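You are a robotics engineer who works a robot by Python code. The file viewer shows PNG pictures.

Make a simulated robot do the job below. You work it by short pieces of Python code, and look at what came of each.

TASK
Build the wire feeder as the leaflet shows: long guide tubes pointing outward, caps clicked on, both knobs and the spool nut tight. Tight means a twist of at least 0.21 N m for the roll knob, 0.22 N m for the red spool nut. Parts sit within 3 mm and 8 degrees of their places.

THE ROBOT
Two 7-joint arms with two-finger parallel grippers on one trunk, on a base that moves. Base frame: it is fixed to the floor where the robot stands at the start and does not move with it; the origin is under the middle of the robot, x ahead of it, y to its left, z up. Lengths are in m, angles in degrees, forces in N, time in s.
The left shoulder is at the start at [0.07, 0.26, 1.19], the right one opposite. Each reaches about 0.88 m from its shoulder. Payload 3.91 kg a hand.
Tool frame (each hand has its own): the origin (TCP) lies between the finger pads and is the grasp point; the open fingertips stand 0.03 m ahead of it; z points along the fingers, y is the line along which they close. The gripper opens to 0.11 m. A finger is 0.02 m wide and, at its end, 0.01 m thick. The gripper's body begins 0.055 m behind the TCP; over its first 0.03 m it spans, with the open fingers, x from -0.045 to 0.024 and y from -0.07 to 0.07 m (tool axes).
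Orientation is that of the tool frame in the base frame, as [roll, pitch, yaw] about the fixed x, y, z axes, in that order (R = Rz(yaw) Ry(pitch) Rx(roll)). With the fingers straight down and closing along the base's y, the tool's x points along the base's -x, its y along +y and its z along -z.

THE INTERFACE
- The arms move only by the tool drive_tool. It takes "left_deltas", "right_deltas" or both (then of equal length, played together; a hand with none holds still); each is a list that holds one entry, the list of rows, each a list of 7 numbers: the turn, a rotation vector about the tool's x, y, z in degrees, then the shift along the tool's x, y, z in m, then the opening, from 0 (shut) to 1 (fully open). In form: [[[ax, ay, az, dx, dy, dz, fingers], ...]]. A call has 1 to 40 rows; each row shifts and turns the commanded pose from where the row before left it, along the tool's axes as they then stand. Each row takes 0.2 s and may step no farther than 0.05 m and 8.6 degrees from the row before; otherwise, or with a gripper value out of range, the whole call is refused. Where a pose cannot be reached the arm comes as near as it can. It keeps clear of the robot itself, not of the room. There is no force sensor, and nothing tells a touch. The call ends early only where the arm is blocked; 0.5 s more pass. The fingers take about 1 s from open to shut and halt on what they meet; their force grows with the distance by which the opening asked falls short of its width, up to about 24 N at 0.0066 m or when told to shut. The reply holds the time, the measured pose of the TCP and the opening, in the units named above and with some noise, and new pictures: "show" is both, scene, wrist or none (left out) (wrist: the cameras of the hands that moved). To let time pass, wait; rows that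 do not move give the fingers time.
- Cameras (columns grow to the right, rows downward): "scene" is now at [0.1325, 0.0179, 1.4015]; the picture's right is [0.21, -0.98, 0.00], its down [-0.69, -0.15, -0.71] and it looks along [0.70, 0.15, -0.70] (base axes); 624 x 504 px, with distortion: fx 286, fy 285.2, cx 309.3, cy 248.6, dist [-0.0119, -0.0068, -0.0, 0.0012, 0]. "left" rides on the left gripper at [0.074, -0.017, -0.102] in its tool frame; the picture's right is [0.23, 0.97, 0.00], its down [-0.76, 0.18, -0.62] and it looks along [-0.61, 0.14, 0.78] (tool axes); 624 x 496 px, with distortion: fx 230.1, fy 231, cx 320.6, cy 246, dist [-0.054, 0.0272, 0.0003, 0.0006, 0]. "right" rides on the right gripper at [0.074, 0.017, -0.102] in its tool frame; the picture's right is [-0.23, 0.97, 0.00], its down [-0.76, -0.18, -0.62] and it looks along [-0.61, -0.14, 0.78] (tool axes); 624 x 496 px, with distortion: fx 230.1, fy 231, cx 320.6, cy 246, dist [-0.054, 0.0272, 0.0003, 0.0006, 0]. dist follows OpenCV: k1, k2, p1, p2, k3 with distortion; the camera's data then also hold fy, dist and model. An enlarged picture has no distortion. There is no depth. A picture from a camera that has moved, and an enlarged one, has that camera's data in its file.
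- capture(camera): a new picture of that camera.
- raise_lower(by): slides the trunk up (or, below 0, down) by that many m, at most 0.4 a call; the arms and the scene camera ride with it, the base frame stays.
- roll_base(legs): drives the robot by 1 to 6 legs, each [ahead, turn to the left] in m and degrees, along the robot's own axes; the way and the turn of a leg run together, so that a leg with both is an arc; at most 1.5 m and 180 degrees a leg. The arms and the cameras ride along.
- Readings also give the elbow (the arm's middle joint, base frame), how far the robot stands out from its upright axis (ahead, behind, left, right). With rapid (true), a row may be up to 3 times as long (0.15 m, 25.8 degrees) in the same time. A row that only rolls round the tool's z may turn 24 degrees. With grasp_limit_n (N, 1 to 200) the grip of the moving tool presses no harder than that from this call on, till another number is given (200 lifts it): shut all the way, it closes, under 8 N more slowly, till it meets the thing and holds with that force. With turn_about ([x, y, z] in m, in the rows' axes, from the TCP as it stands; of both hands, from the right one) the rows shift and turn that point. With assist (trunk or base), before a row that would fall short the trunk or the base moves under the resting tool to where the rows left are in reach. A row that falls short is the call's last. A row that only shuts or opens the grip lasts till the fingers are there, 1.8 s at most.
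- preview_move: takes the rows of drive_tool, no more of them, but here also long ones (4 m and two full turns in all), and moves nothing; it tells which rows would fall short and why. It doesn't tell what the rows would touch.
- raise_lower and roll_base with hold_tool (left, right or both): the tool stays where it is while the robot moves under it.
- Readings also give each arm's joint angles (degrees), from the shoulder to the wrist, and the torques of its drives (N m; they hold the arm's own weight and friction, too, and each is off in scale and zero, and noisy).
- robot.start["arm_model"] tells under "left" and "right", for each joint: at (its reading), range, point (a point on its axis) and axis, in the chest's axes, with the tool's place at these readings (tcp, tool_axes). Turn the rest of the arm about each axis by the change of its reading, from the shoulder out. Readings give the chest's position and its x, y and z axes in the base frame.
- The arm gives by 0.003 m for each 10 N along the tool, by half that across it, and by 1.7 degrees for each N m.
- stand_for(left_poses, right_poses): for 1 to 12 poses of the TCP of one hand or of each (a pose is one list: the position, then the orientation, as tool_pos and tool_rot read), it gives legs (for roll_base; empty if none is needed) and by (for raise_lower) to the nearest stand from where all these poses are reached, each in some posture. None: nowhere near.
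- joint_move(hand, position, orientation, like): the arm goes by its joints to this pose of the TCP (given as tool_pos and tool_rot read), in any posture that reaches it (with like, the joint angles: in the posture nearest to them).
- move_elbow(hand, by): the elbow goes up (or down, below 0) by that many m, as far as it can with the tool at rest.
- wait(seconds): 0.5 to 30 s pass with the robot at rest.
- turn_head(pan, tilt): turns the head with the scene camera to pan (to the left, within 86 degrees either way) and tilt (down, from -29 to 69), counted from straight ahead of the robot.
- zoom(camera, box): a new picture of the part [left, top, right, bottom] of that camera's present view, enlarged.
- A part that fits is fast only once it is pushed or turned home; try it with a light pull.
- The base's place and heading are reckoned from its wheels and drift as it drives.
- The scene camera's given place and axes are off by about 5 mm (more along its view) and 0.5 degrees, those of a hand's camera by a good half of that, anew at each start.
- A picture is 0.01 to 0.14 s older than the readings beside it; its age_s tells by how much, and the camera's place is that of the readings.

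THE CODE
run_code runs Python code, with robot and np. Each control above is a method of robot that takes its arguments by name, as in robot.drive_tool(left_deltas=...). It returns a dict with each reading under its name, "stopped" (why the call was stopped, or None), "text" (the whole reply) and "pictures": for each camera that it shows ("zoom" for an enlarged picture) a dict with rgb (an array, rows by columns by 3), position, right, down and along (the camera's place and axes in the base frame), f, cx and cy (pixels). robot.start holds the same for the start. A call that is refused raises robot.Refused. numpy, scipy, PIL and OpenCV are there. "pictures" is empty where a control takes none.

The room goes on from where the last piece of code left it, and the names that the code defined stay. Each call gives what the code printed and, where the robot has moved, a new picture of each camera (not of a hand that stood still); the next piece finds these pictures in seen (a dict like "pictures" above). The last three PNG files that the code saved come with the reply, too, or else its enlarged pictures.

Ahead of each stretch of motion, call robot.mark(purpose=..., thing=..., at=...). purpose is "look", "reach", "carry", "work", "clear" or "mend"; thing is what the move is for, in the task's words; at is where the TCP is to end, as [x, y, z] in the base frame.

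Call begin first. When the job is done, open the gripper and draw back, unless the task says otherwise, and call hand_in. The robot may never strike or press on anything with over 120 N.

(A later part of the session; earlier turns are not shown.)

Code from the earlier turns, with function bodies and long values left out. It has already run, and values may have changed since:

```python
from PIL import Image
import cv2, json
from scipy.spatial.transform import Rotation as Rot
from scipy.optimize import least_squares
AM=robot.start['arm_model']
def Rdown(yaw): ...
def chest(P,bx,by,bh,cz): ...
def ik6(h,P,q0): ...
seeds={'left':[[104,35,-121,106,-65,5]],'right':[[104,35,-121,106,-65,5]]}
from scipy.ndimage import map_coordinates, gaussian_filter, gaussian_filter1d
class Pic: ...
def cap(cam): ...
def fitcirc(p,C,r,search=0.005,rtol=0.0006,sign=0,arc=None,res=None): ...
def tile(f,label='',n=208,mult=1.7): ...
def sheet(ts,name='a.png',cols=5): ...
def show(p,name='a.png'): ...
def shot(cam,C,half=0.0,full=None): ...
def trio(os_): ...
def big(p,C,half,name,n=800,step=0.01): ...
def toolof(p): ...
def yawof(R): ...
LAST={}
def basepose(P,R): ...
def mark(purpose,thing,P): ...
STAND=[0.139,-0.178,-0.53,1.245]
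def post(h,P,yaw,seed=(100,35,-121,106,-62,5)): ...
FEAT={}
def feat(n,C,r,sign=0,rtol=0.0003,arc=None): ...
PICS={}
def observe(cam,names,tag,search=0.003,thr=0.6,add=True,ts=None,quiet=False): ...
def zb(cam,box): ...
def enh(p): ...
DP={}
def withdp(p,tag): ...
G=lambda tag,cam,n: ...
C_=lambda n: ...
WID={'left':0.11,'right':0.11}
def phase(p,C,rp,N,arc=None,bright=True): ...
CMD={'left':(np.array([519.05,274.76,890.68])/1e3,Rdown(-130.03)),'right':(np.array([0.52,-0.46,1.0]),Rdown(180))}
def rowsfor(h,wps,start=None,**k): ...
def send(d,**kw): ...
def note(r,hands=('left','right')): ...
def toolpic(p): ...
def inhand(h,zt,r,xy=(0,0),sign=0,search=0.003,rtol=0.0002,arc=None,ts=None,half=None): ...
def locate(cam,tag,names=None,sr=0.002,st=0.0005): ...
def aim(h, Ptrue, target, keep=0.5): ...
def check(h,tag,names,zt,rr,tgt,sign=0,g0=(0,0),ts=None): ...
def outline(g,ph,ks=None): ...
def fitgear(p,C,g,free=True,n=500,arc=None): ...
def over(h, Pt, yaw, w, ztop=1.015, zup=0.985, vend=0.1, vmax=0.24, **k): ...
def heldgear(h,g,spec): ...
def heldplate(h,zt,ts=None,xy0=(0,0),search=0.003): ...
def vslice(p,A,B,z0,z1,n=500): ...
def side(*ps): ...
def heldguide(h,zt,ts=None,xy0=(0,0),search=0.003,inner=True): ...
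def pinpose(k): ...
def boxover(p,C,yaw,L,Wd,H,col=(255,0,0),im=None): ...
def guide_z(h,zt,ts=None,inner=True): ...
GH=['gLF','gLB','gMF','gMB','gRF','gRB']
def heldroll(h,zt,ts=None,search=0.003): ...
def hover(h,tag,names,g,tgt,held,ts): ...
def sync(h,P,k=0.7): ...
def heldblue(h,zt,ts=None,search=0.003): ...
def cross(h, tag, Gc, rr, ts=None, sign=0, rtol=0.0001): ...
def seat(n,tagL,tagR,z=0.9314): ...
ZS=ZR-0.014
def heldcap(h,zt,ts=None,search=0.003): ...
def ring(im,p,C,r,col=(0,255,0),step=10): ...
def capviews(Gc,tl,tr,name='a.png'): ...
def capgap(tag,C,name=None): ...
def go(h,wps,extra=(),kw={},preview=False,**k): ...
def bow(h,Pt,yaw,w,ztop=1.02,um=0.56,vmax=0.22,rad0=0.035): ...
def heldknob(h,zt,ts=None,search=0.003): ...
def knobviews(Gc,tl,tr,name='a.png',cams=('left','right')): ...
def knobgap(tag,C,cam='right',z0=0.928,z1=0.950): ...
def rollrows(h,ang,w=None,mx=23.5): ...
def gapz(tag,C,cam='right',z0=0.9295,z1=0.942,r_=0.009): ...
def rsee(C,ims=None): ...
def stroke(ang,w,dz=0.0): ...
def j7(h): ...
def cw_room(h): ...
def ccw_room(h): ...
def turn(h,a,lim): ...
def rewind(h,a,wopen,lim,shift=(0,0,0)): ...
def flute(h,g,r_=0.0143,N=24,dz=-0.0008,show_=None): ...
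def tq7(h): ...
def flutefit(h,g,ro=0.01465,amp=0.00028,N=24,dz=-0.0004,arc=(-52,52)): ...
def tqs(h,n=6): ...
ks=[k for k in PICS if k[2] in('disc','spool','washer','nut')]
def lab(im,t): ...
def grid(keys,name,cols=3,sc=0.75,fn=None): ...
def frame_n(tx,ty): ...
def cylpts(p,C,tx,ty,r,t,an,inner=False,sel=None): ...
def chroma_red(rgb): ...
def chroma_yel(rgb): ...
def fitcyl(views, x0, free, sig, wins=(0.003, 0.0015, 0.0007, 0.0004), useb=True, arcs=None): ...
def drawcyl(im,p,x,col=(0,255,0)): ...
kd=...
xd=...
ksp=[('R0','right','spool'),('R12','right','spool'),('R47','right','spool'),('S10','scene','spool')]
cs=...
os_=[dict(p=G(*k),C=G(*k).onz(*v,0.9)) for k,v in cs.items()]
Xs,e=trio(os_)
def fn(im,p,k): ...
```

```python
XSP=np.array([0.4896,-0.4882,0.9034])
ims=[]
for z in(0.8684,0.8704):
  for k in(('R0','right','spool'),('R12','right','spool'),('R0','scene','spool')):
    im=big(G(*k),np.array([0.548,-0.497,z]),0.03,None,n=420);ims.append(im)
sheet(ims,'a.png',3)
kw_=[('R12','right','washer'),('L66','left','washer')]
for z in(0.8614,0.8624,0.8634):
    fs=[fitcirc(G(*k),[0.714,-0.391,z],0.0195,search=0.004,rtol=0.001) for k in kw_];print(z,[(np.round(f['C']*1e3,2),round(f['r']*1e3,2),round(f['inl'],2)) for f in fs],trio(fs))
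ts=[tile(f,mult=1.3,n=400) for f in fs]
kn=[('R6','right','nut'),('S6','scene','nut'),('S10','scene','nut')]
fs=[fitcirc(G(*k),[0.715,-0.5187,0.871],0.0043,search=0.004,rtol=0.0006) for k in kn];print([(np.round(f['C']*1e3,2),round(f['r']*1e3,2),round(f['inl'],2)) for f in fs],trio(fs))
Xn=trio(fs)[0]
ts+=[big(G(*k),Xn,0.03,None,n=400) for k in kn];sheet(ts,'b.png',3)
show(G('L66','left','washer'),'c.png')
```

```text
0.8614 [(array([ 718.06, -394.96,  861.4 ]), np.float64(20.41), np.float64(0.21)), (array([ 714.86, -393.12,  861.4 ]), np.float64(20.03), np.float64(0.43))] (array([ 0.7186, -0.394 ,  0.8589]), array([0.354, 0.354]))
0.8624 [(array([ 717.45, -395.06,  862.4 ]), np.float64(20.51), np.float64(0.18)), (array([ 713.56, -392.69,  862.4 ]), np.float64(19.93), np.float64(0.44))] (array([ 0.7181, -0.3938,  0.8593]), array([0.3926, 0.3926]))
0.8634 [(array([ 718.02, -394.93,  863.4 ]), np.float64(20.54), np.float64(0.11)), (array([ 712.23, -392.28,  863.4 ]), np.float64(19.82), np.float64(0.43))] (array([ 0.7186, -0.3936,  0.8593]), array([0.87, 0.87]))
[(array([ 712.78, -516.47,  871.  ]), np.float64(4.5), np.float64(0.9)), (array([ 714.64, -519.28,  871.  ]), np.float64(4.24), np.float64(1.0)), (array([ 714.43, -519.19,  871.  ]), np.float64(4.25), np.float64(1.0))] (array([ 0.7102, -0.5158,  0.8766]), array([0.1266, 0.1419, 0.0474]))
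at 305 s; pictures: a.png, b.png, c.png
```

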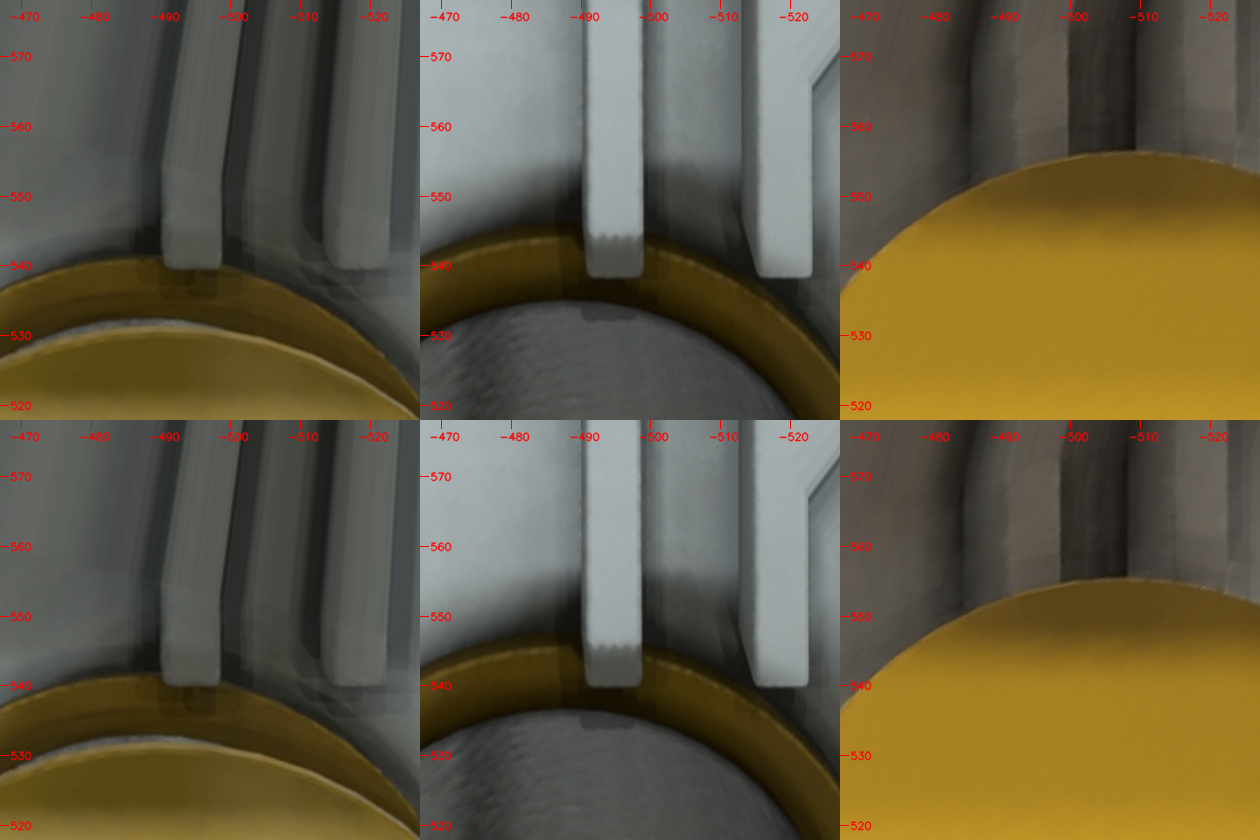

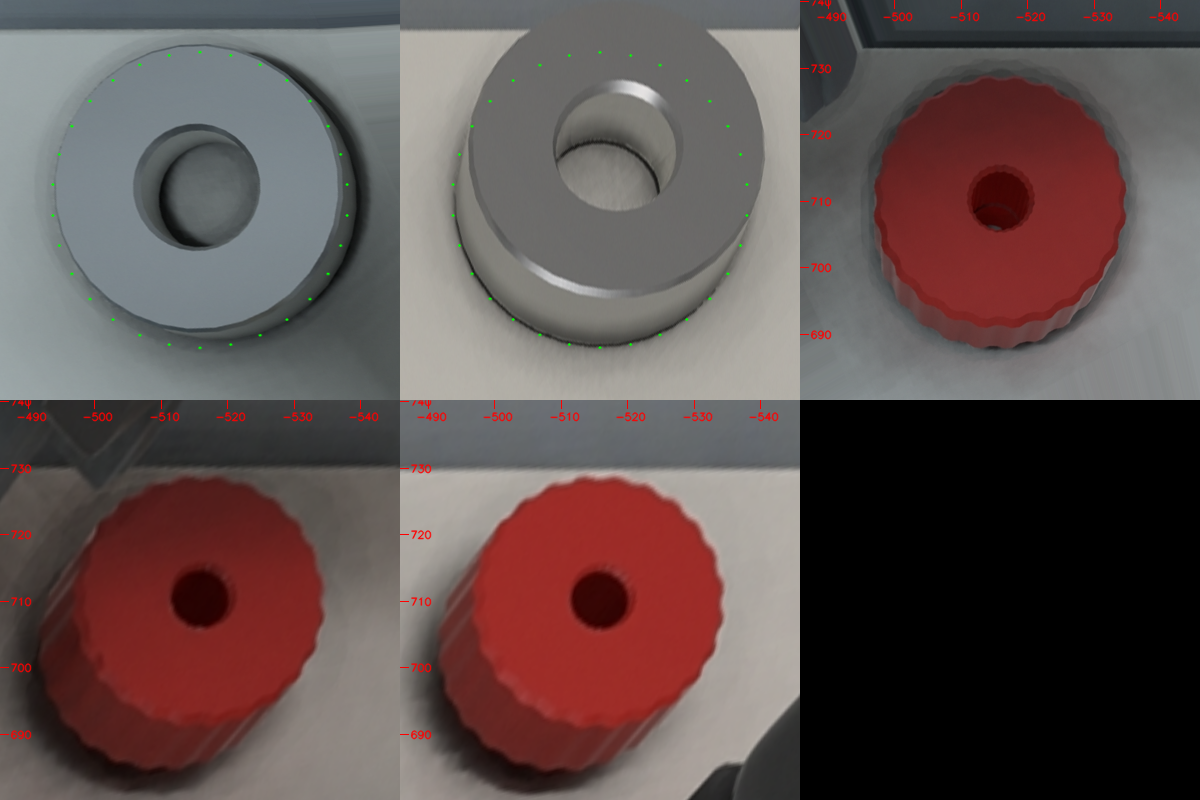

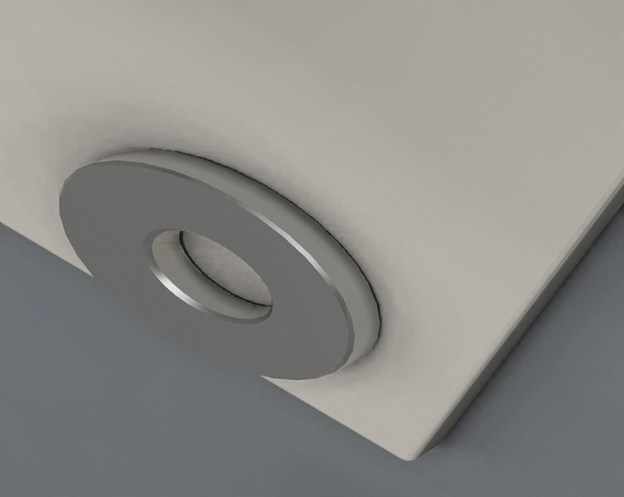

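```python
fs=[fitcirc(G(*k),[0.7186,-0.394,0.8644],0.0088,search=0.003,rtol=0.0004) for k in kw_];print([(np.round(f['C']*1e3,2),round(f['r']*1e3,2),round(f['inl'],2)) for f in fs],trio(fs))
ts=[tile(f,mult=2.5,n=400) for f in fs]
fs=[fitcirc(G(*k),[0.7186,-0.394,0.8644],0.0195,search=0.003,rtol=0.0005) for k in kw_];print([(np.round(f['C']*1e3,2),round(f['r']*1e3,2),round(f['inl'],2)) for f in fs],trio(fs))
ts+=[tile(f,mult=1.2,n=400) for f in fs];sheet(ts,'a.png',4)
ksx=[k for k in PICS if k[2]=='sp'];print(ksx)
side(zb('scene',[195,215,275,279]),zb('scene',[275,215,355,279])).save('b.png')
p=withdp(shot('scene',[0.494,0.0035,0.935],0.03),'S10');PICS['S10','scene','spindle']=p
Image.fromarray(np.hstack([enh(p)[:497],vslice(p,[0.494-0.0095,0.0035+0.023],[0.494+0.0095,0.0035-0.023],0.89,0.98,n=275)[:497]])).save('c.png')
```

```text
[(array([ 719.46, -394.97,  864.4 ]), np.float64(8.76), np.float64(1.0)), (array([ 718.22, -394.27,  864.4 ]), np.float64(8.72), np.float64(0.79))] (array([ 0.7197, -0.3946,  0.8635]), array([0.1454, 0.1454]))
[(array([ 719.44, -395.01,  864.4 ]), np.float64(19.46), np.float64(0.81)), (array([ 717.59, -394.07,  864.4 ]), np.float64(19.78), np.float64(0.76))] (array([ 0.7197, -0.3945,  0.8631]), array([0.2466, 0.2466]))
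[('A0', 'scene', 'sp'), ('A1', 'scene', 'sp'), ('L1', 'scene', 'sp'), ('L20', 'left', 'sp'), ('S2', 'scene', 'sp'), ('R2', 'right', 'sp'), ('S3', 'scene', 'sp'), ('L21', 'left', 'sp'), ('S4', 'scene', 'sp'), ('L22', 'left', 'sp'), ('L23', 'left', 'sp'), ('S5', 'scene', 'sp'), ('S6', 'scene', 'sp'), ('L24', 'left', 'sp'), ('L25', 'left', 'sp'), ('S7', 'scene', 'sp'), ('L26', 'left', 'sp'), ('S8', 'scene', 'sp'), ('S9', 'scene', 'sp'), ('L54', 'left', 'sp'), ('S10', 'scene', 'sp')]
at 305 s; pictures: a.png, b.png, c.png
```

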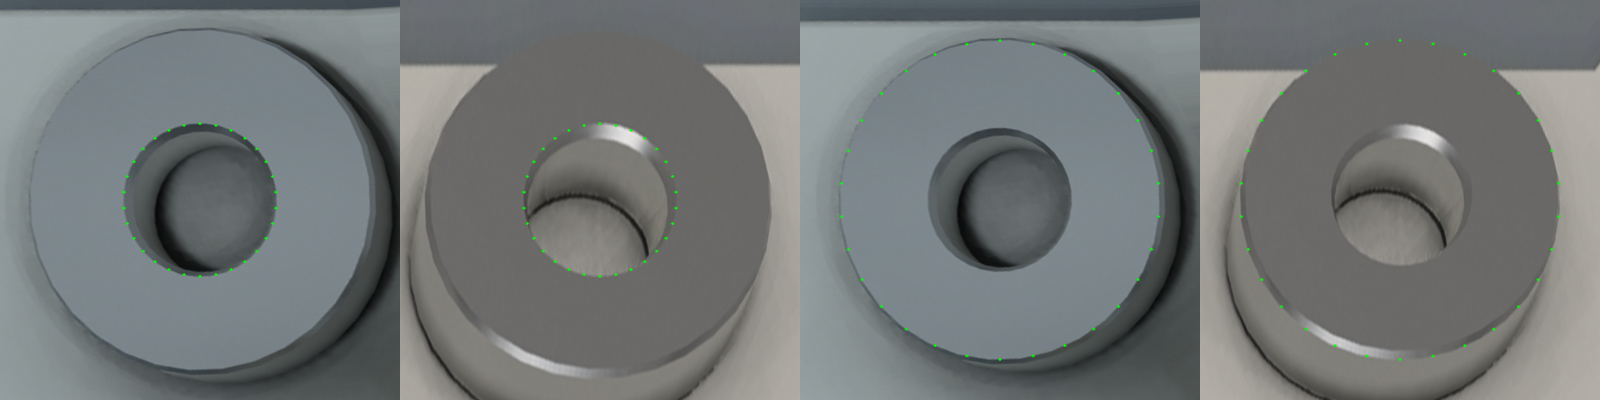

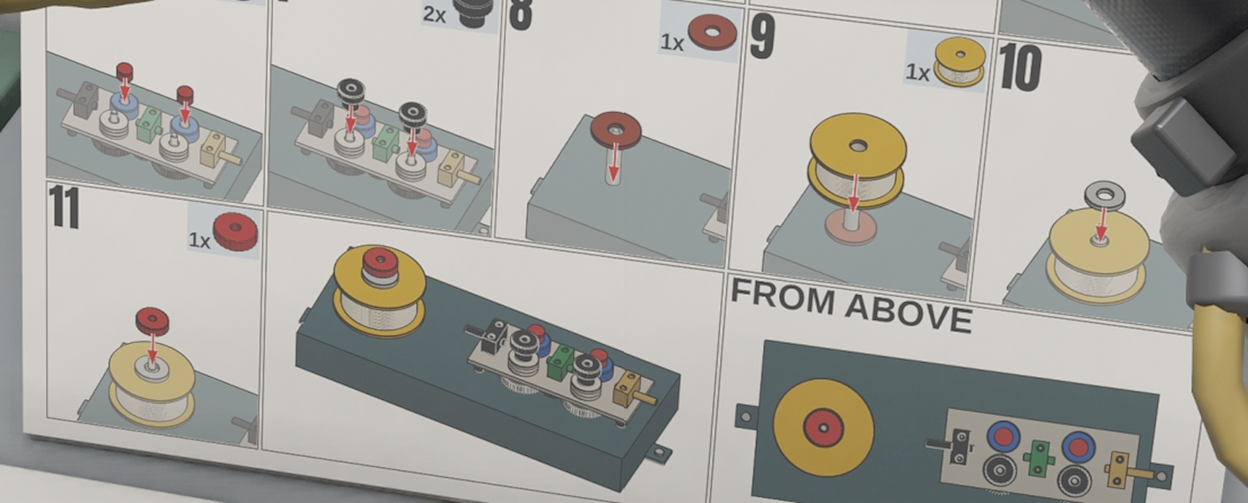

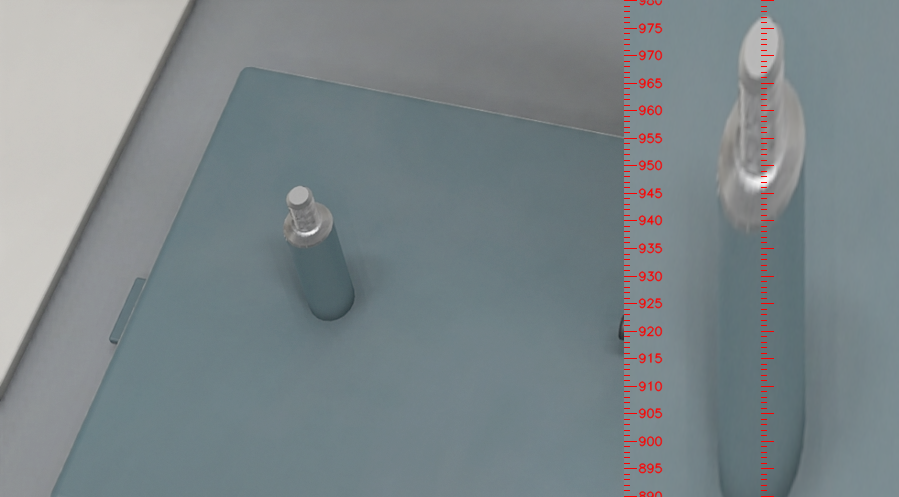

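```python
XW=np.array([0.7197,-0.3946,0.8634]);XN=np.array([0.7102,-0.5158,0.8766]);XD=xd[:3].copy();SP=C_('sp').copy();print(SP)
kk=[k for k in ksx if k[1]!='scene']+[('S10','scene','spindle')]
def fn(im,p,k):
    ring(im,p,SP,0.003,step=20);ring(im,p,[*SP[:2],0.9526],0.007,(255,0,0),15);ring(im,p,[*SP[:2],0.9516],0.008,(0,0,255),15);ring(im,p,[*SP[:2],0.8996],0.008,(255,255,0),15)
grid(kk,'a.png',cols=4,sc=0.65,fn=fn)
print(AM['right']['range'],seeds,STAND); print(LAST['text'])
```

```text
[0.4939 0.0035 0.9718]
[[-66.0, 170.0], [-23.0, 147.0], [-147.0, 147.0], [2.0, 144.0], [-84.0, 84.0], [-115.0, 115.0], [-172.0, 172.0]] {'left': [[104, 35, -121, 106, -65, 5]], 'right': [[104, 35, -121, 106, -65, 5]]} [0.139, -0.178, -0.53, 1.245]
clock: 304.6
left_tool_pos: [0.5343, -0.0404, 0.978]
left_tool_rot: [-180.0, -0.2, -117.7]
left_width: 0.0288
left_joint angles: [115.0, -16.7, -115.2, 112.9, -51.1, 10.4, -101.9]
left_joint torques: [15.27, 4.82, 4.18, -1.67, -0.31, 0.32, -0.24]
left_elbow: [0.516, 0.1525, 1.3799]
right_tool_pos: [0.6563, -0.2261, 0.9983]
right_tool_rot: [-179.9, 0.2, 22.4]
right_width: 0.0466
right_joint angles: [116.4, 41.6, -123.5, 136.8, -65.6, 2.8, -0.4]
right_joint torques: [13.92, -2.49, 4.4, -0.94, -0.11, 0.39, -0.28]
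right_elbow: [0.7002, -0.437, 1.3615]
left joints allow a turn about the tool's z of: [70.0, -280.0]
trunk travel left (down, up): [-0.755, 0.185]
robot x, y, heading: [0.2008, -0.1079, 22.0]
stands out: [0.487, 0.284, 0.331, 0.571]
chest position: [0.1941, -0.11, 1.2436]
chest axes: [[0.9271, 0.3749, -0.0005], [-0.3749, 0.9271, 0.0004], [0.0006, -0.0002, 1.0]]
head pan, tilt: [12.1, 44.5]
at 305 s; pictures: a.png
```

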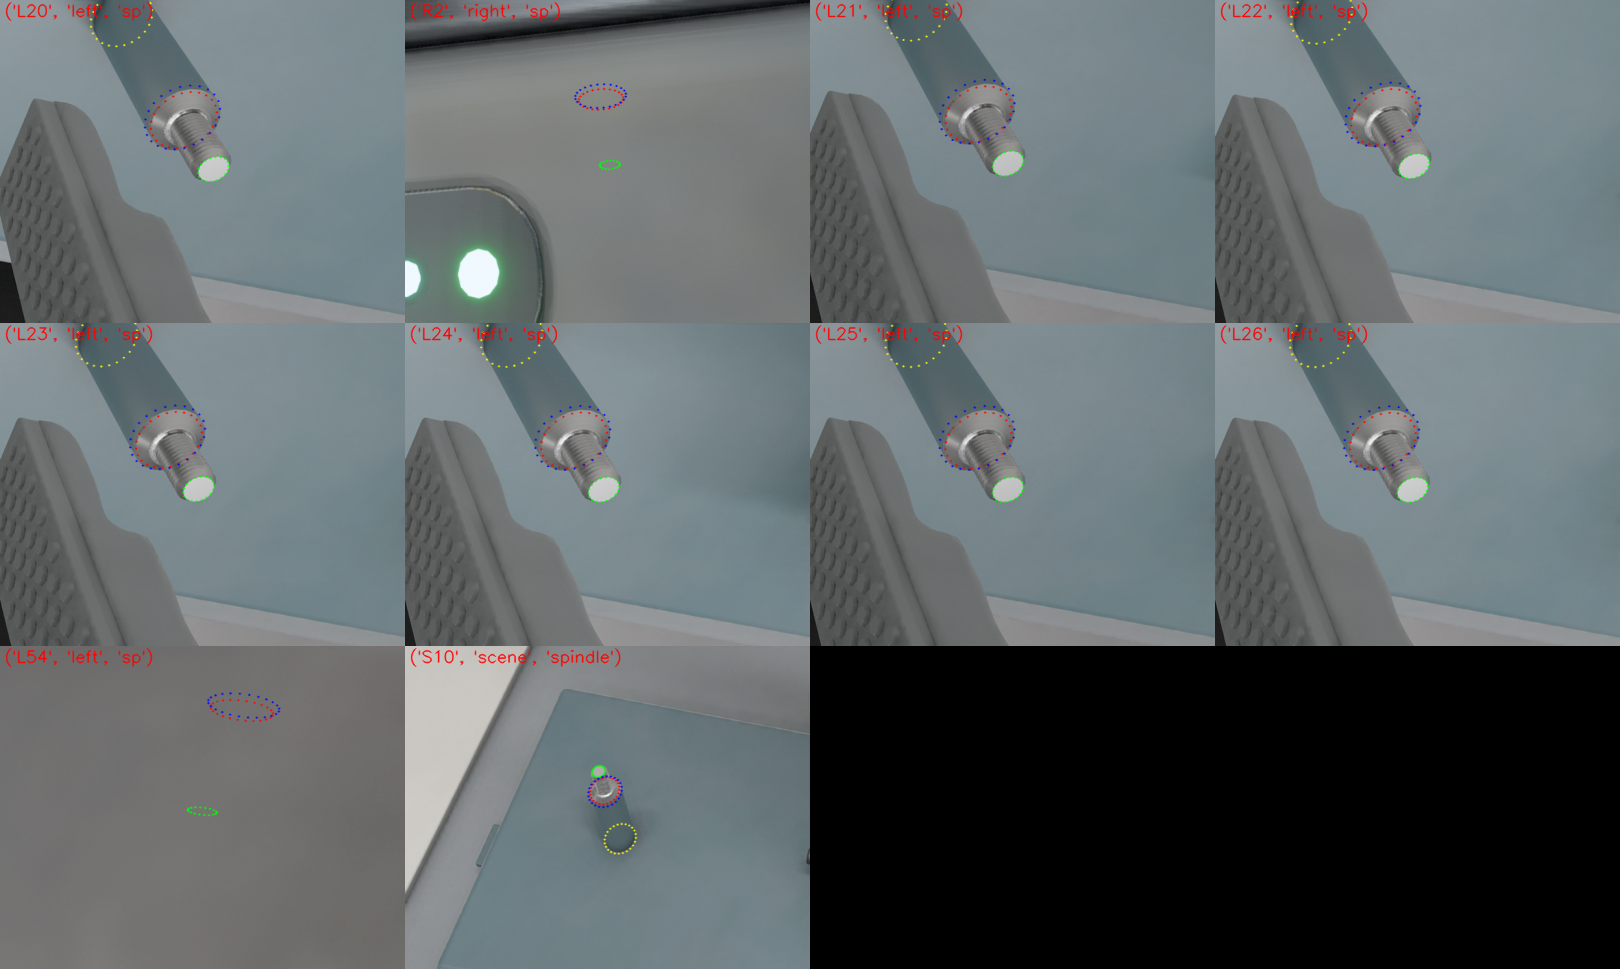

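```python
def arc(S,d,a):
    h0=np.radians(S[2]);h1=h0+np.radians(a);k=d/(h1-h0)
    return [S[0]+k*(np.sin(h1)-np.sin(h0)),S[1]-k*(np.cos(h1)-np.cos(h0)),S[2]+a,S[3]]
TR=dict(disc=(0.615,-0.495,0.893),spool=(0.49,-0.488,0.89),spoolup=(0.5,-0.45,1.0),wash=(0.72,-0.395,0.889),nut=(0.71,-0.516,0.896),mid=(0.54,-0.25,1.01),sp0=(0.494,0.0035,0.93),sp1=(0.494,0.0035,1.02))
for d_,a_ in((0,16),(-0.04,16),(-0.08,16),(0,22),(-0.04,22),(-0.08,22),(-0.11,22),(-0.08,27)):
    S=arc(STAND,d_,a_);out=[]
    for n,Pt in TR.items():
        q,e,m,y=ik6('right',chest(Pt,*S),np.array([104,35,-121,106,-65,5.]));rg=np.array(AM['right']['range'])[:6];j=np.argmin(np.minimum(q-rg[:,0],rg[:,1]-q))+1
        out.append('%s m%.0f(j%d)%s y%.0f'%(n,m,j,'!' if e>1.5 else '',(y+S[2])%360))
    print(d_,a_,np.round(S,3),' | '.join(out))
```

```text
0 16 [ 0.139 -0.178 15.47   1.245] disc m17(j5) y157 | spool m1(j4)! y171 | spoolup m1(j3)! y180 | wash m22(j5) y159 | nut m19(j5) y143 | mid m6(j4) y216 | sp0 m8(j2) y218 | sp1 m9(j2) y222
-0.04 16 [ 0.099 -0.183 15.47   1.245] disc m19(j5) y154 | spool m5(j4) y171 | spoolup m1(j3)! y182 | wash m22(j5) y154 | nut m20(j5) y139 | mid m13(j4) y207 | sp0 m9(j2) y210 | sp1 m10(j2) y214
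-0.08 16 [ 0.06  -0.188 15.47   1.245] disc m20(j5) y150 | spool m12(j4) y167 | spoolup m5(j4) y181 | wash m22(j5) y148 | nut m20(j5) y135 | mid m22(j4) y199 | sp0 m10(j2) y203 | sp1 m11(j2) y207
0 22 [ 0.139 -0.178 21.47   1.245] disc m15(j5) y157 | spool m1(j4)! y166 | spoolup m1(j4)! y176 | wash m20(j5) y160 | nut m17(j5) y142 | mid m1(j4) y218 | sp0 m13(j2) y224 | sp1 m15(j2) y228
-0.04 22 [ 0.1   -0.185 21.47   1.245] disc m16(j5) y154 | spool m1(j4) y170 | spoolup m1(j4)! y179 | wash m21(j5) y156 | nut m18(j5) y139 | mid m7(j4) y212 | sp0 m15(j2) y217 | sp1 m16(j2) y220
-0.08 22 [ 0.061 -0.192 21.47   1.245] disc m18(j5) y150 | spool m8(j4) y167 | spoolup m1(j3)! y182 | wash m21(j5) y150 | nut m19(j5) y136 | mid m16(j4) y203 | sp0 m16(j2) y209 | sp1 m17(j2) y213
-0.11 22 [ 0.031 -0.198 21.47   1.245] disc m18(j5) y148 | spool m13(j4) y164 | spoolup m6(j4) y179 | wash m21(j5) y146 | nut m20(j5) y133 | mid m22(j5) y197 | sp0 m16(j2) y204 | sp1 m17(j2) y207
-0.08 27 [ 0.062 -0.196 26.47   1.245] disc m15(j5) y150 | spool m5(j4) y167 | spoolup m1(j4)! y179 | wash m20(j5) y152 | nut m18(j5) y136 | mid m11(j4) y207 | sp0 m21(j2) y214 | sp1 m22(j2) y218
at 305 s; pictures: none, as the robot has not moved
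```

```python
for d_,a_,cz in((-0.12,18,1.245),(-0.12,20,1.245),(-0.14,20,1.245),(-0.12,20,1.20),(-0.12,20,1.30),(-0.10,18,1.30),(-0.10,18,1.34)):
    S=arc(STAND,d_,a_);S[3]=cz;out=[]
    for n,Pt in TR.items():
        q,e,m,y=ik6('right',chest(Pt,*S),np.array([104,35,-121,106,-65,5.]));rg=np.array(AM['right']['range'])[:6];j=np.argmin(np.minimum(q-rg[:,0],rg[:,1]-q))+1
        out.append('%s m%.0f(j%d)%s y%.0f'%(n,m,j,'!' if e>1.5 else '',(y+S[2])%360))
    print(d_,a_,np.round(S,3),' | '.join(out))
S=arc(STAND,-0.12,20);ims=[]
for c in('right','left'):
    p=cap(c);im=enh(p).copy();R_,t_=p.pose()
    for B,col in((S,(255,0,0)),(STAND,(0,255,0)),([0,0],(0,0,255))):
        an=np.radians(np.arange(0,360,5));X=np.c_[B[0]+0.284*np.cos(an),B[1]+0.284*np.sin(an),0*an+0.05];ok=((X-t_)@R_[:,2])/np.linalg.norm(X-t_,axis=1)>0.45
        for q in p.proj(X[ok]): cv2.circle(im,(int(q[0]),int(q[1])),2,col,-1)
    ims.append(im)
Image.fromarray(np.hstack(ims)).save('a.png')
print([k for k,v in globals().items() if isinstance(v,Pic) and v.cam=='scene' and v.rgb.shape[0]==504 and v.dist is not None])
```

```text
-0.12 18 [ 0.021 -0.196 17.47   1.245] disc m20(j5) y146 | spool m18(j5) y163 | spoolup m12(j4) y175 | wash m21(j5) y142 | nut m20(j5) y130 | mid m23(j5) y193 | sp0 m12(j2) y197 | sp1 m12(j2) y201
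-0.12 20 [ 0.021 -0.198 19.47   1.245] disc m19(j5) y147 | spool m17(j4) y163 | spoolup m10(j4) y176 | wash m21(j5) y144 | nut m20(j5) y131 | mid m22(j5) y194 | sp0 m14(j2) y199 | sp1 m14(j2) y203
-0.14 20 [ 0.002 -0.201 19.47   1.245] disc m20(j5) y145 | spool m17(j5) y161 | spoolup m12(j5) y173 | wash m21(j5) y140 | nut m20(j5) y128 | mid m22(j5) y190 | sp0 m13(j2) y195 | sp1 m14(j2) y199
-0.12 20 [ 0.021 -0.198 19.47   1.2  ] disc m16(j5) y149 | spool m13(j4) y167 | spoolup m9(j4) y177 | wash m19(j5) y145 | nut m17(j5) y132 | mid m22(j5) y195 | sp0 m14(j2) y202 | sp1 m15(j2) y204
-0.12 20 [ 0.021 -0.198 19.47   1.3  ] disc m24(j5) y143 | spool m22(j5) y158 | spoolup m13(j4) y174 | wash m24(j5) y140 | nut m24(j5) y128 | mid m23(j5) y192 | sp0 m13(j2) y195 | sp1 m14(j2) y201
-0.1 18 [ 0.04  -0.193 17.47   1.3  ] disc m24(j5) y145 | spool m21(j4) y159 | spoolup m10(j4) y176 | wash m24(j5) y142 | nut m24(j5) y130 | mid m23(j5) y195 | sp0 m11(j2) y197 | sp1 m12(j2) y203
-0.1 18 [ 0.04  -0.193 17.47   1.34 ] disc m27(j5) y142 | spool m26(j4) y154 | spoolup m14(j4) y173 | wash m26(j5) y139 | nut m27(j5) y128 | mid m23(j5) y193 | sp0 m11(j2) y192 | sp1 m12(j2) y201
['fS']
at 305 s; pictures: a.png
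```

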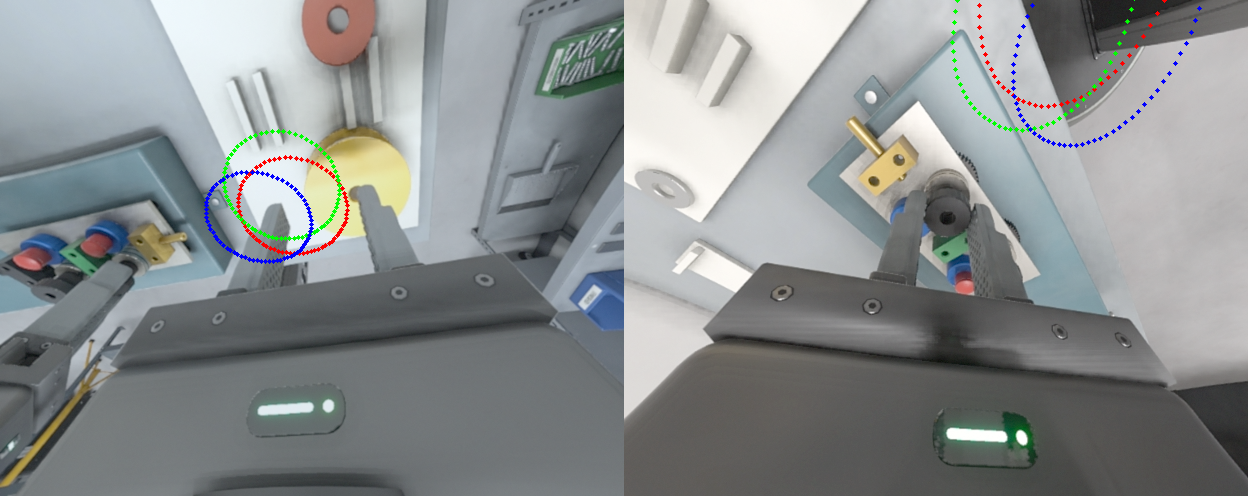

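```python
S2=arc(STAND,-0.12,20)
def ride(P,S0=STAND,S1=S2):
    R_=Rot.from_euler('z',S1[2]-S0[2],degrees=True).as_matrix();return R_@(np.array(P)-[S0[0],S0[1],0])+[S1[0],S1[1],0]
fL=cap('left');PL,RL=toolof(fL)
def seeL(X,P,yaw): return fL.proj(PL+RL@(Rdown(yaw).T@(np.array(X)-P)))
im=enh(fL).copy()
Pp=np.array([0.58,0.08,1.02]);Pq=ride(Pp);print(Pq,np.linalg.norm((Pq-SP)[:2]))
for y in range(0,360,20):
    a=seeL([*SP[:2],0.90],Pq,y+20);b=seeL([*SP[:2],0.975],Pq,y+20);q,e,m=post('left',Pp,y)
    print(y,np.round(a),np.round(b),'j7 %.0f'%q[6],np.round(q[:6]),round(m))
    if np.abs(np.r_[a,b]).max()<900: cv2.line(im,tuple(map(int,a)),tuple(map(int,b)),(255,0,0),2);cv2.putText(im,str(y),tuple(map(int,a)),0,0.4,(0,0,255),1)
Image.fromarray(im).save('a.png')
```

```text
[0.3474 0.1956 1.02  ] 0.2416288998711953
0 [ 85. 183.] [ -5. 222.] j7 175 [ 119.   36. -125.  126.  -63.    9.] 18
20 [14. 73.] [-259.   37.] j7 -165 [ 119.   36. -125.  126.  -63.    9.] 18
40 [-126. -189.] [-2279. -1659.] j7 -145 [ 119.   36. -125.  126.  -63.    9.] 18
60 [ -514. -1217.] [-50719. -71386.] j7 -125 [ 119.   36. -125.  126.  -63.    9.] 18
80 [ -726. -4514.] [-2672357. -9975824.] j7 -105 [ 119.   36. -125.  126.  -63.    9.] 18
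100 [  923. -5939.] [  6695583. -56773810.] j7 -85 [ 119.   36. -125.  126.  -63.    9.] 18
120 [ 1407. -2289.] [ 258913. -489993.] j7 -65 [ 119.   36. -125.  126.  -63.    9.] 18
140 [ 900. -452.] [ 8072. -7014.] j7 -45 [ 119.   36. -125.  126.  -63.    9.] 18
160 [676.  -4.] [1258. -215.] j7 -25 [ 119.   36. -125.  126.  -63.    9.] 18
180 [586. 145.] [721. 171.] j7 -5 [ 119.   36. -125.  126.  -63.    9.] 18
200 [523. 223.] [584. 269.] j7 15 [ 119.   36. -125.  126.  -63.    9.] 18
220 [466. 270.] [500. 318.] j7 35 [ 119.   36. -125.  126.  -63.    9.] 18
240 [412. 298.] [430. 346.] j7 55 [ 119.   36. -125.  126.  -63.    9.] 18
260 [359. 312.] [366. 360.] j7 75 [ 119.   36. -125.  126.  -63.    9.] 18
280 [306. 315.] [303. 362.] j7 95 [ 119.   36. -125.  126.  -63.    9.] 18
300 [253. 306.] [240. 353.] j7 115 [ 119.   36. -125.  126.  -63.    9.] 18
320 [199. 284.] [174. 332.] j7 135 [ 119.   36. -125.  126.  -63.    9.] 18
340 [144. 245.] [ 98. 293.] j7 155 [ 119.   36. -125.  126.  -63.    9.] 18
at 305 s; pictures: a.png
```

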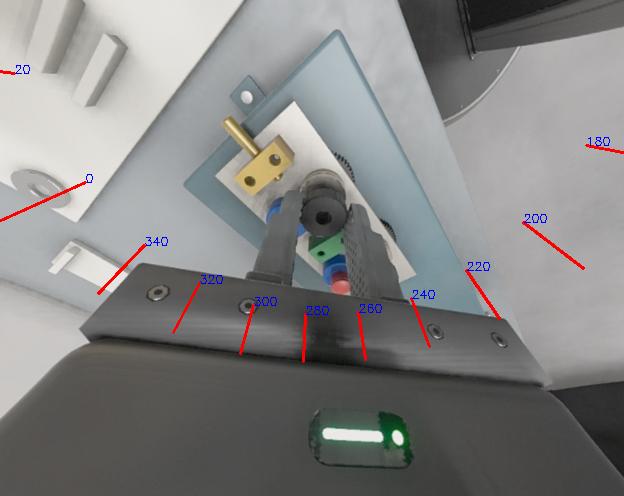

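```python
mark('clear','knob',Pp)
WID['left']=0.042;c=CMD['left'][0].copy();y0=yawof(CMD['left'][1])
wps=[dict(P=[c[0],c[1],1.02],rad=0.022,v=0.14),dict(P=[0.575,-0.07,1.025],yaw=y0+85,rad=0.08),dict(P=Pp,yaw=207)]
rows=[[0,0,0,0,0,0,0.042/0.11]]+rowsfor('left',wps,vmax=0.2,wmax=42.)
t=robot.preview_move(left_deltas=[rows])['text'];print(len(rows),t)
if 'every row is in reach' in t: r=send({'left':rows})
```

```text
26 every row is in reach
left P [ 578.77   79.51 1019.54] yaw -153.05 tilt [0.19 0.08] w 0.0427 
   q [118.1, 36.2, -123.8, 125.4, -64.0, 8.9, 22.1] tq [16.91, -2.27, 5.14, -2.13, -0.22, -0.11, -0.01]
   meas-cmd mm [-1.23 -0.49 -0.46] deg [ 0.08 -0.19 -0.05] rows 26 dt 5.9
at 311 s; pictures: scene, left
```

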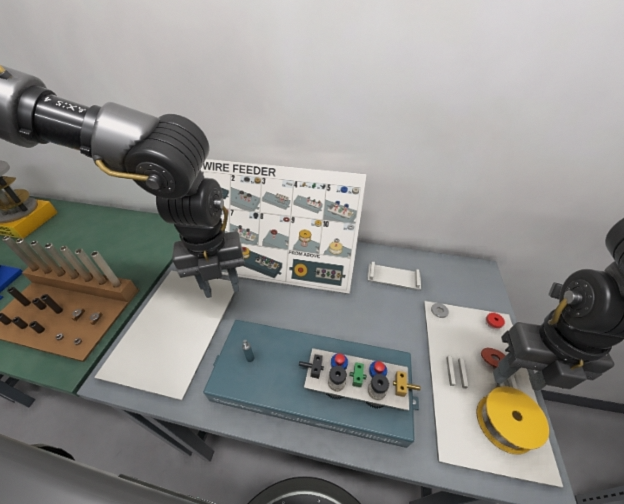

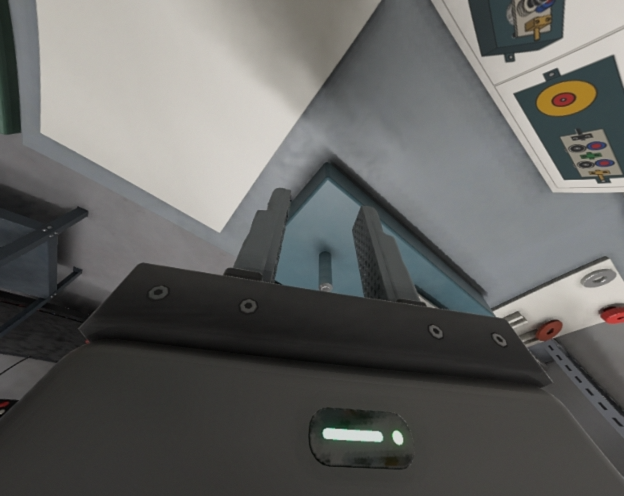

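```python
observe('scene',GH+['sp'],'S11',quiet=True);locate('scene','S11')
observe('right',GH,'R48',quiet=True);locate('right','R48')
ts=[]
for n,d_ in(('kL','dL'),('kR','dR')):
    Ck=np.r_[C_(d_)[:2],0.9574];fs=[fitcirc(withdp(shot(c,Ck,0.012),t),Ck,0.0043,search=0.002,rtol=0.0002) for c,t in(('scene','S11'),('right','R48'))]
    print(n,[(np.round(f['C']*1e3,2),round(f['r']*1e3,2),round(f['inl'],2)) for f in fs],trio(fs));ts+=[tile(f,n) for f in fs]
for n,X,r_ in(('washer',XW,0.0088),('nut',XN,0.0043)):
    p=withdp(shot('scene',X,0.025),'S11');f=fitcirc(p,X,r_,search=0.003,rtol=0.0003);print(n,np.round(f['C']*1e3,2),f['r'],f['inl']);ts.append(tile(f,n,mult=2.5))
sheet(ts,'a.png',6)
side(shot('scene',[0.49,-0.205,0.93],0.12),shot('right',[0.49,-0.205,0.93],0.075)).save('b.png')
print(list(FEAT))
```

```text
locate scene S11 deg [-0.01 -0.    0.01] mm [-0.05  0.05  0.14] {'gLF': 0.04, 'gLB': 0.02, 'gRF': 0.02, 'gRB': 0.04, 'sp': 0.01}
locate right R48 deg [ 0.11 -0.05 -0.06] mm [0.42 0.02 0.3 ] {'gLF': 0.06, 'gLB': 0.03, 'gMF': 0.01, 'gMB': 0.07, 'gRF': 0.06, 'gRB': 0.03}
kL [(array([ 477.22, -170.56,  957.4 ]), np.float64(4.88), np.float64(0.89)), (array([ 477.97, -172.52,  957.4 ]), np.float64(4.17), np.float64(0.64))] (array([ 0.4774, -0.1706,  0.9566]), array([0.1456, 0.1456]))
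kR [(array([ 477.06, -243.08,  957.4 ]), np.float64(4.49), np.float64(0.5)), (array([ 478.02, -244.08,  957.4 ]), np.float64(4.18), np.float64(0.69))] (array([ 0.4774, -0.2431,  0.9567]), array([0.1125, 0.1125]))
washer [ 720.67 -395.47  863.4 ] 0.008735027979245488 0.7916666666666666
nut [ 710.22 -515.78  876.6 ] 0.004228374416057434 1.0
['dL', 'dR', 'iL', 'iR', 'mid', 'pFL', 'pBL', 'pFR', 'pBR', 'sp', 'rollA', 'rollB', 'rollAh', 'rollBh', 'pinion', 'gearFar', 'gearNear', 'blueA', 'blueB', 'gear1', 'knob1', 'knob2', 'hFL', 'hBL', 'hFR', 'hBR', 'gr1', 'gr2', 'br1', 'br2', 'bk1', 'bk2', 'nLF', 'nLB', 'nMF', 'nMB', 'nRF', 'nRB', 'gLF', 'gLB', 'gMF', 'gMB', 'gRF', 'gRB', 'capB', 'capA']
at 311 s; pictures: a.png, b.png
```

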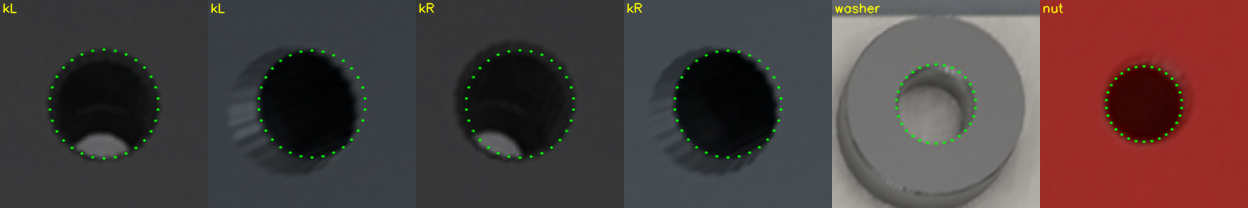

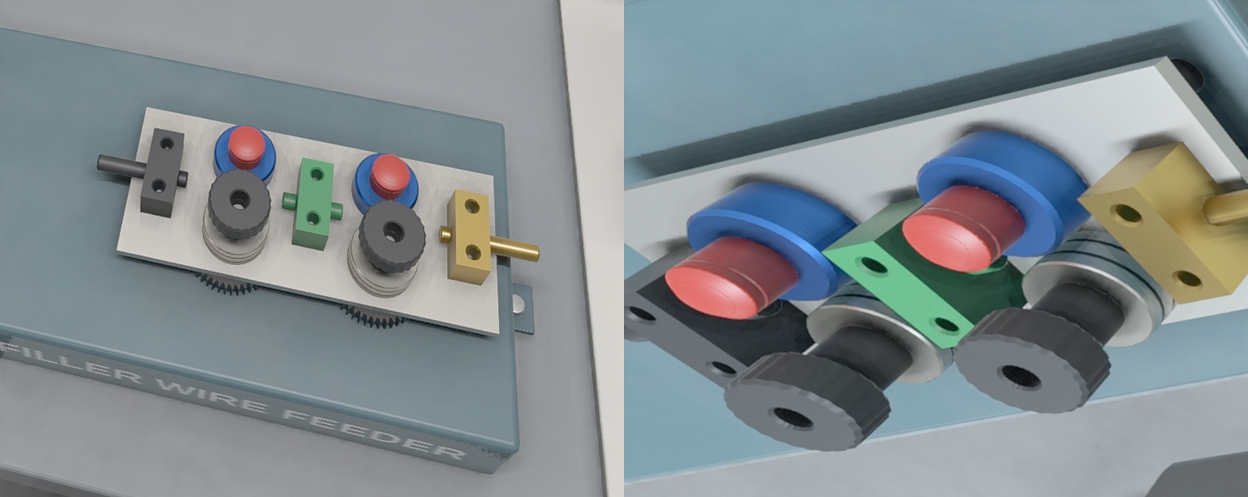

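```python
mark('reach','red disc',XD+[0,0,0.025])
r=robot.roll_base(legs=[[-0.12,20]],hold_tool='right');note(r);print(r['text'])
```

```text
left P [ 349.47  193.97 1018.62] yaw -133.15 tilt [ 0.34 -0.12] w 0.0427 
   q [118.1, 36.4, -124.4, 125.3, -63.3, 8.7, 22.0] tq [17.83, -2.02, 5.59, -1.55, -0.17, 0.06, 0.03]
right P [ 516.32 -464.2   999.19] yaw 179.38 tilt [0.19 0.1 ] w 0.0466 
   q [122.4, 64.2, -130.0, 129.2, -73.5, 3.9, -9.6] tq [11.15, -6.08, 4.89, -0.82, -0.13, 0.43, -0.27]
clock: 314.5
left_tool_pos: [0.2474, 0.3129, 1.0195]
left_tool_rot: [179.5, 0.1, 69.4]
left_width: 0.0427
left_joint angles: [118.1, 36.4, -124.4, 125.3, -63.3, 8.7, 22.0]
left_joint torques: [17.83, -2.02, 5.59, -1.55, -0.17, 0.06, 0.03]
left_elbow: [0.0501, 0.4116, 1.3849]
right_tool_pos: [0.6543, -0.2306, 0.9999]
right_tool_rot: [-179.9, -0.3, 22.0]
right_width: 0.0466
right_joint angles: [122.4, 64.2, -130.0, 129.2, -73.5, 3.9, -9.6]
right_joint torques: [11.15, -6.08, 4.89, -0.82, -0.13, 0.43, -0.27]
right_elbow: [0.6615, -0.4591, 1.3288]
trunk travel left (down, up): [-0.757, 0.183]
robot x, y, heading: [0.0933, -0.1728, 41.5]
stands out: [0.523, 0.284, 0.543, 0.669]
chest position: [0.0903, -0.1734, 1.2479]
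chest axes: [[0.7478, 0.6639, -0.0001], [-0.6639, 0.7478, 0.0001], [0.0001, 0.0, 1.0]]
head pan, tilt: [12.1, 44.5]
at 314 s; pictures: scene, right, left
```

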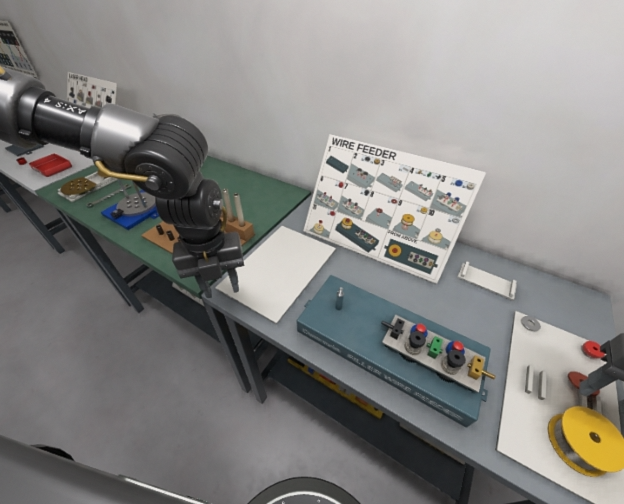

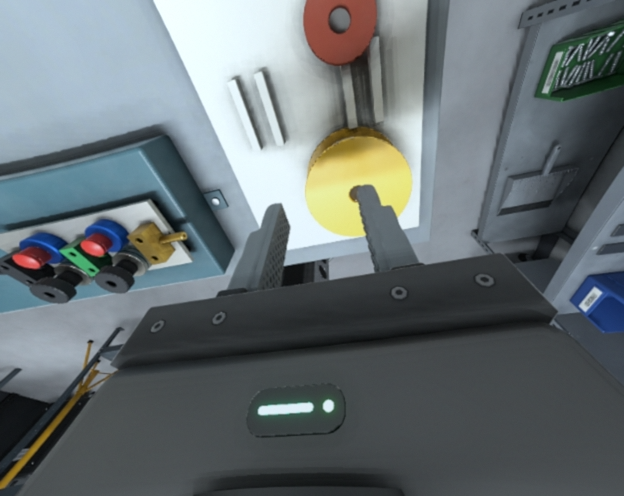

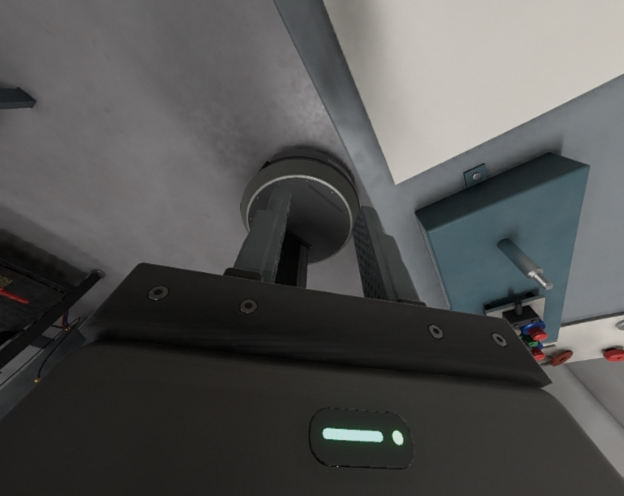

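```python
feat('nut',XN,0.00425,rtol=0.0002);feat('washer',XW,0.00875,rtol=0.0002);feat('spoolb',[0.4896,-0.4882,0.9026],0.0081,rtol=0.0002)
ts=[]
oS=observe('scene',GH+['sp','nut','washer','spoolb'],'S12',search=0.008,ts=ts)
oR=observe('right',GH+['spoolb'],'R49',search=0.008,ts=ts)
oL=observe('left',['sp','gLF','gLB'],'L67',search=0.008,ts=ts)
sheet(ts,'a.png',7)
```

```text
gLF scene [ 482.6  -134.76  937.34] d [-1.27 -4.23] r 2.80 inl 0.99 X
gLB scene [ 504.54 -134.99  937.36] d [-1.32 -4.48] r 2.80 inl 0.76 X
gMF scene [ 481.97 -211.42  937.32] d [-1.91 -4.24] r 2.81 inl 1.00 X
gMB scene [ 503.85 -211.55  937.35] d [-2.08 -4.39] r 2.81 inl 1.00 X
gRF scene [ 481.65 -287.53  937.33] d [-1.92 -4.26] r 3.53 inl 0.93 
gRB scene [ 503.61 -287.67  937.34] d [-2.01 -4.48] r 3.52 inl 0.97 
sp scene [494.4   -0.8  971.76] d [ 0.51 -4.26] r 2.99 inl 0.94 
nut scene [ 705.95 -522.22  876.6 ] d [-4.25 -6.42] r 4.21 inl 1.00 
washer scene [ 717.66 -401.89  863.4 ] d [-2.04 -7.29] r 8.80 inl 0.88 
spoolb scene [ 485.46 -492.57  902.6 ] d [-4.14 -4.37] r 8.15 inl 1.00 
gLF right [ 485.56 -135.63  937.34] d [ 1.7 -5.1] r 3.54 inl 0.69 
gLB right [ 507.42 -135.94  937.36] d [ 1.55 -5.43] r 3.54 inl 0.62 
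gMF right [ 484.78 -212.17  937.32] d [ 0.89 -4.99] r 3.59 inl 0.75 
gMB right [ 506.76 -212.42  937.35] d [ 0.84 -5.26] r 3.61 inl 0.78 
gRF right [ 483.75 -288.    937.33] d [ 0.18 -4.73] r 3.60 inl 0.82 
gRB right [ 505.74 -288.19  937.34] d [ 0.11 -5.01] r 3.61 inl 0.92 
spoolb right [ 487.77 -492.69  902.6 ] d [-1.83 -4.49] r 8.13 inl 0.57 X
sp left [495.67   0.38 971.76] d [ 1.78 -3.09] r 2.95 inl 0.81 
gLF left [ 484.52 -132.3   937.34] d [ 0.66 -1.77] r 3.52 inl 0.76 
gLB left [ 506.43 -132.58  937.36] d [ 0.57 -2.07] r 3.53 inl 0.74 
at 314 s; pictures: a.png
```

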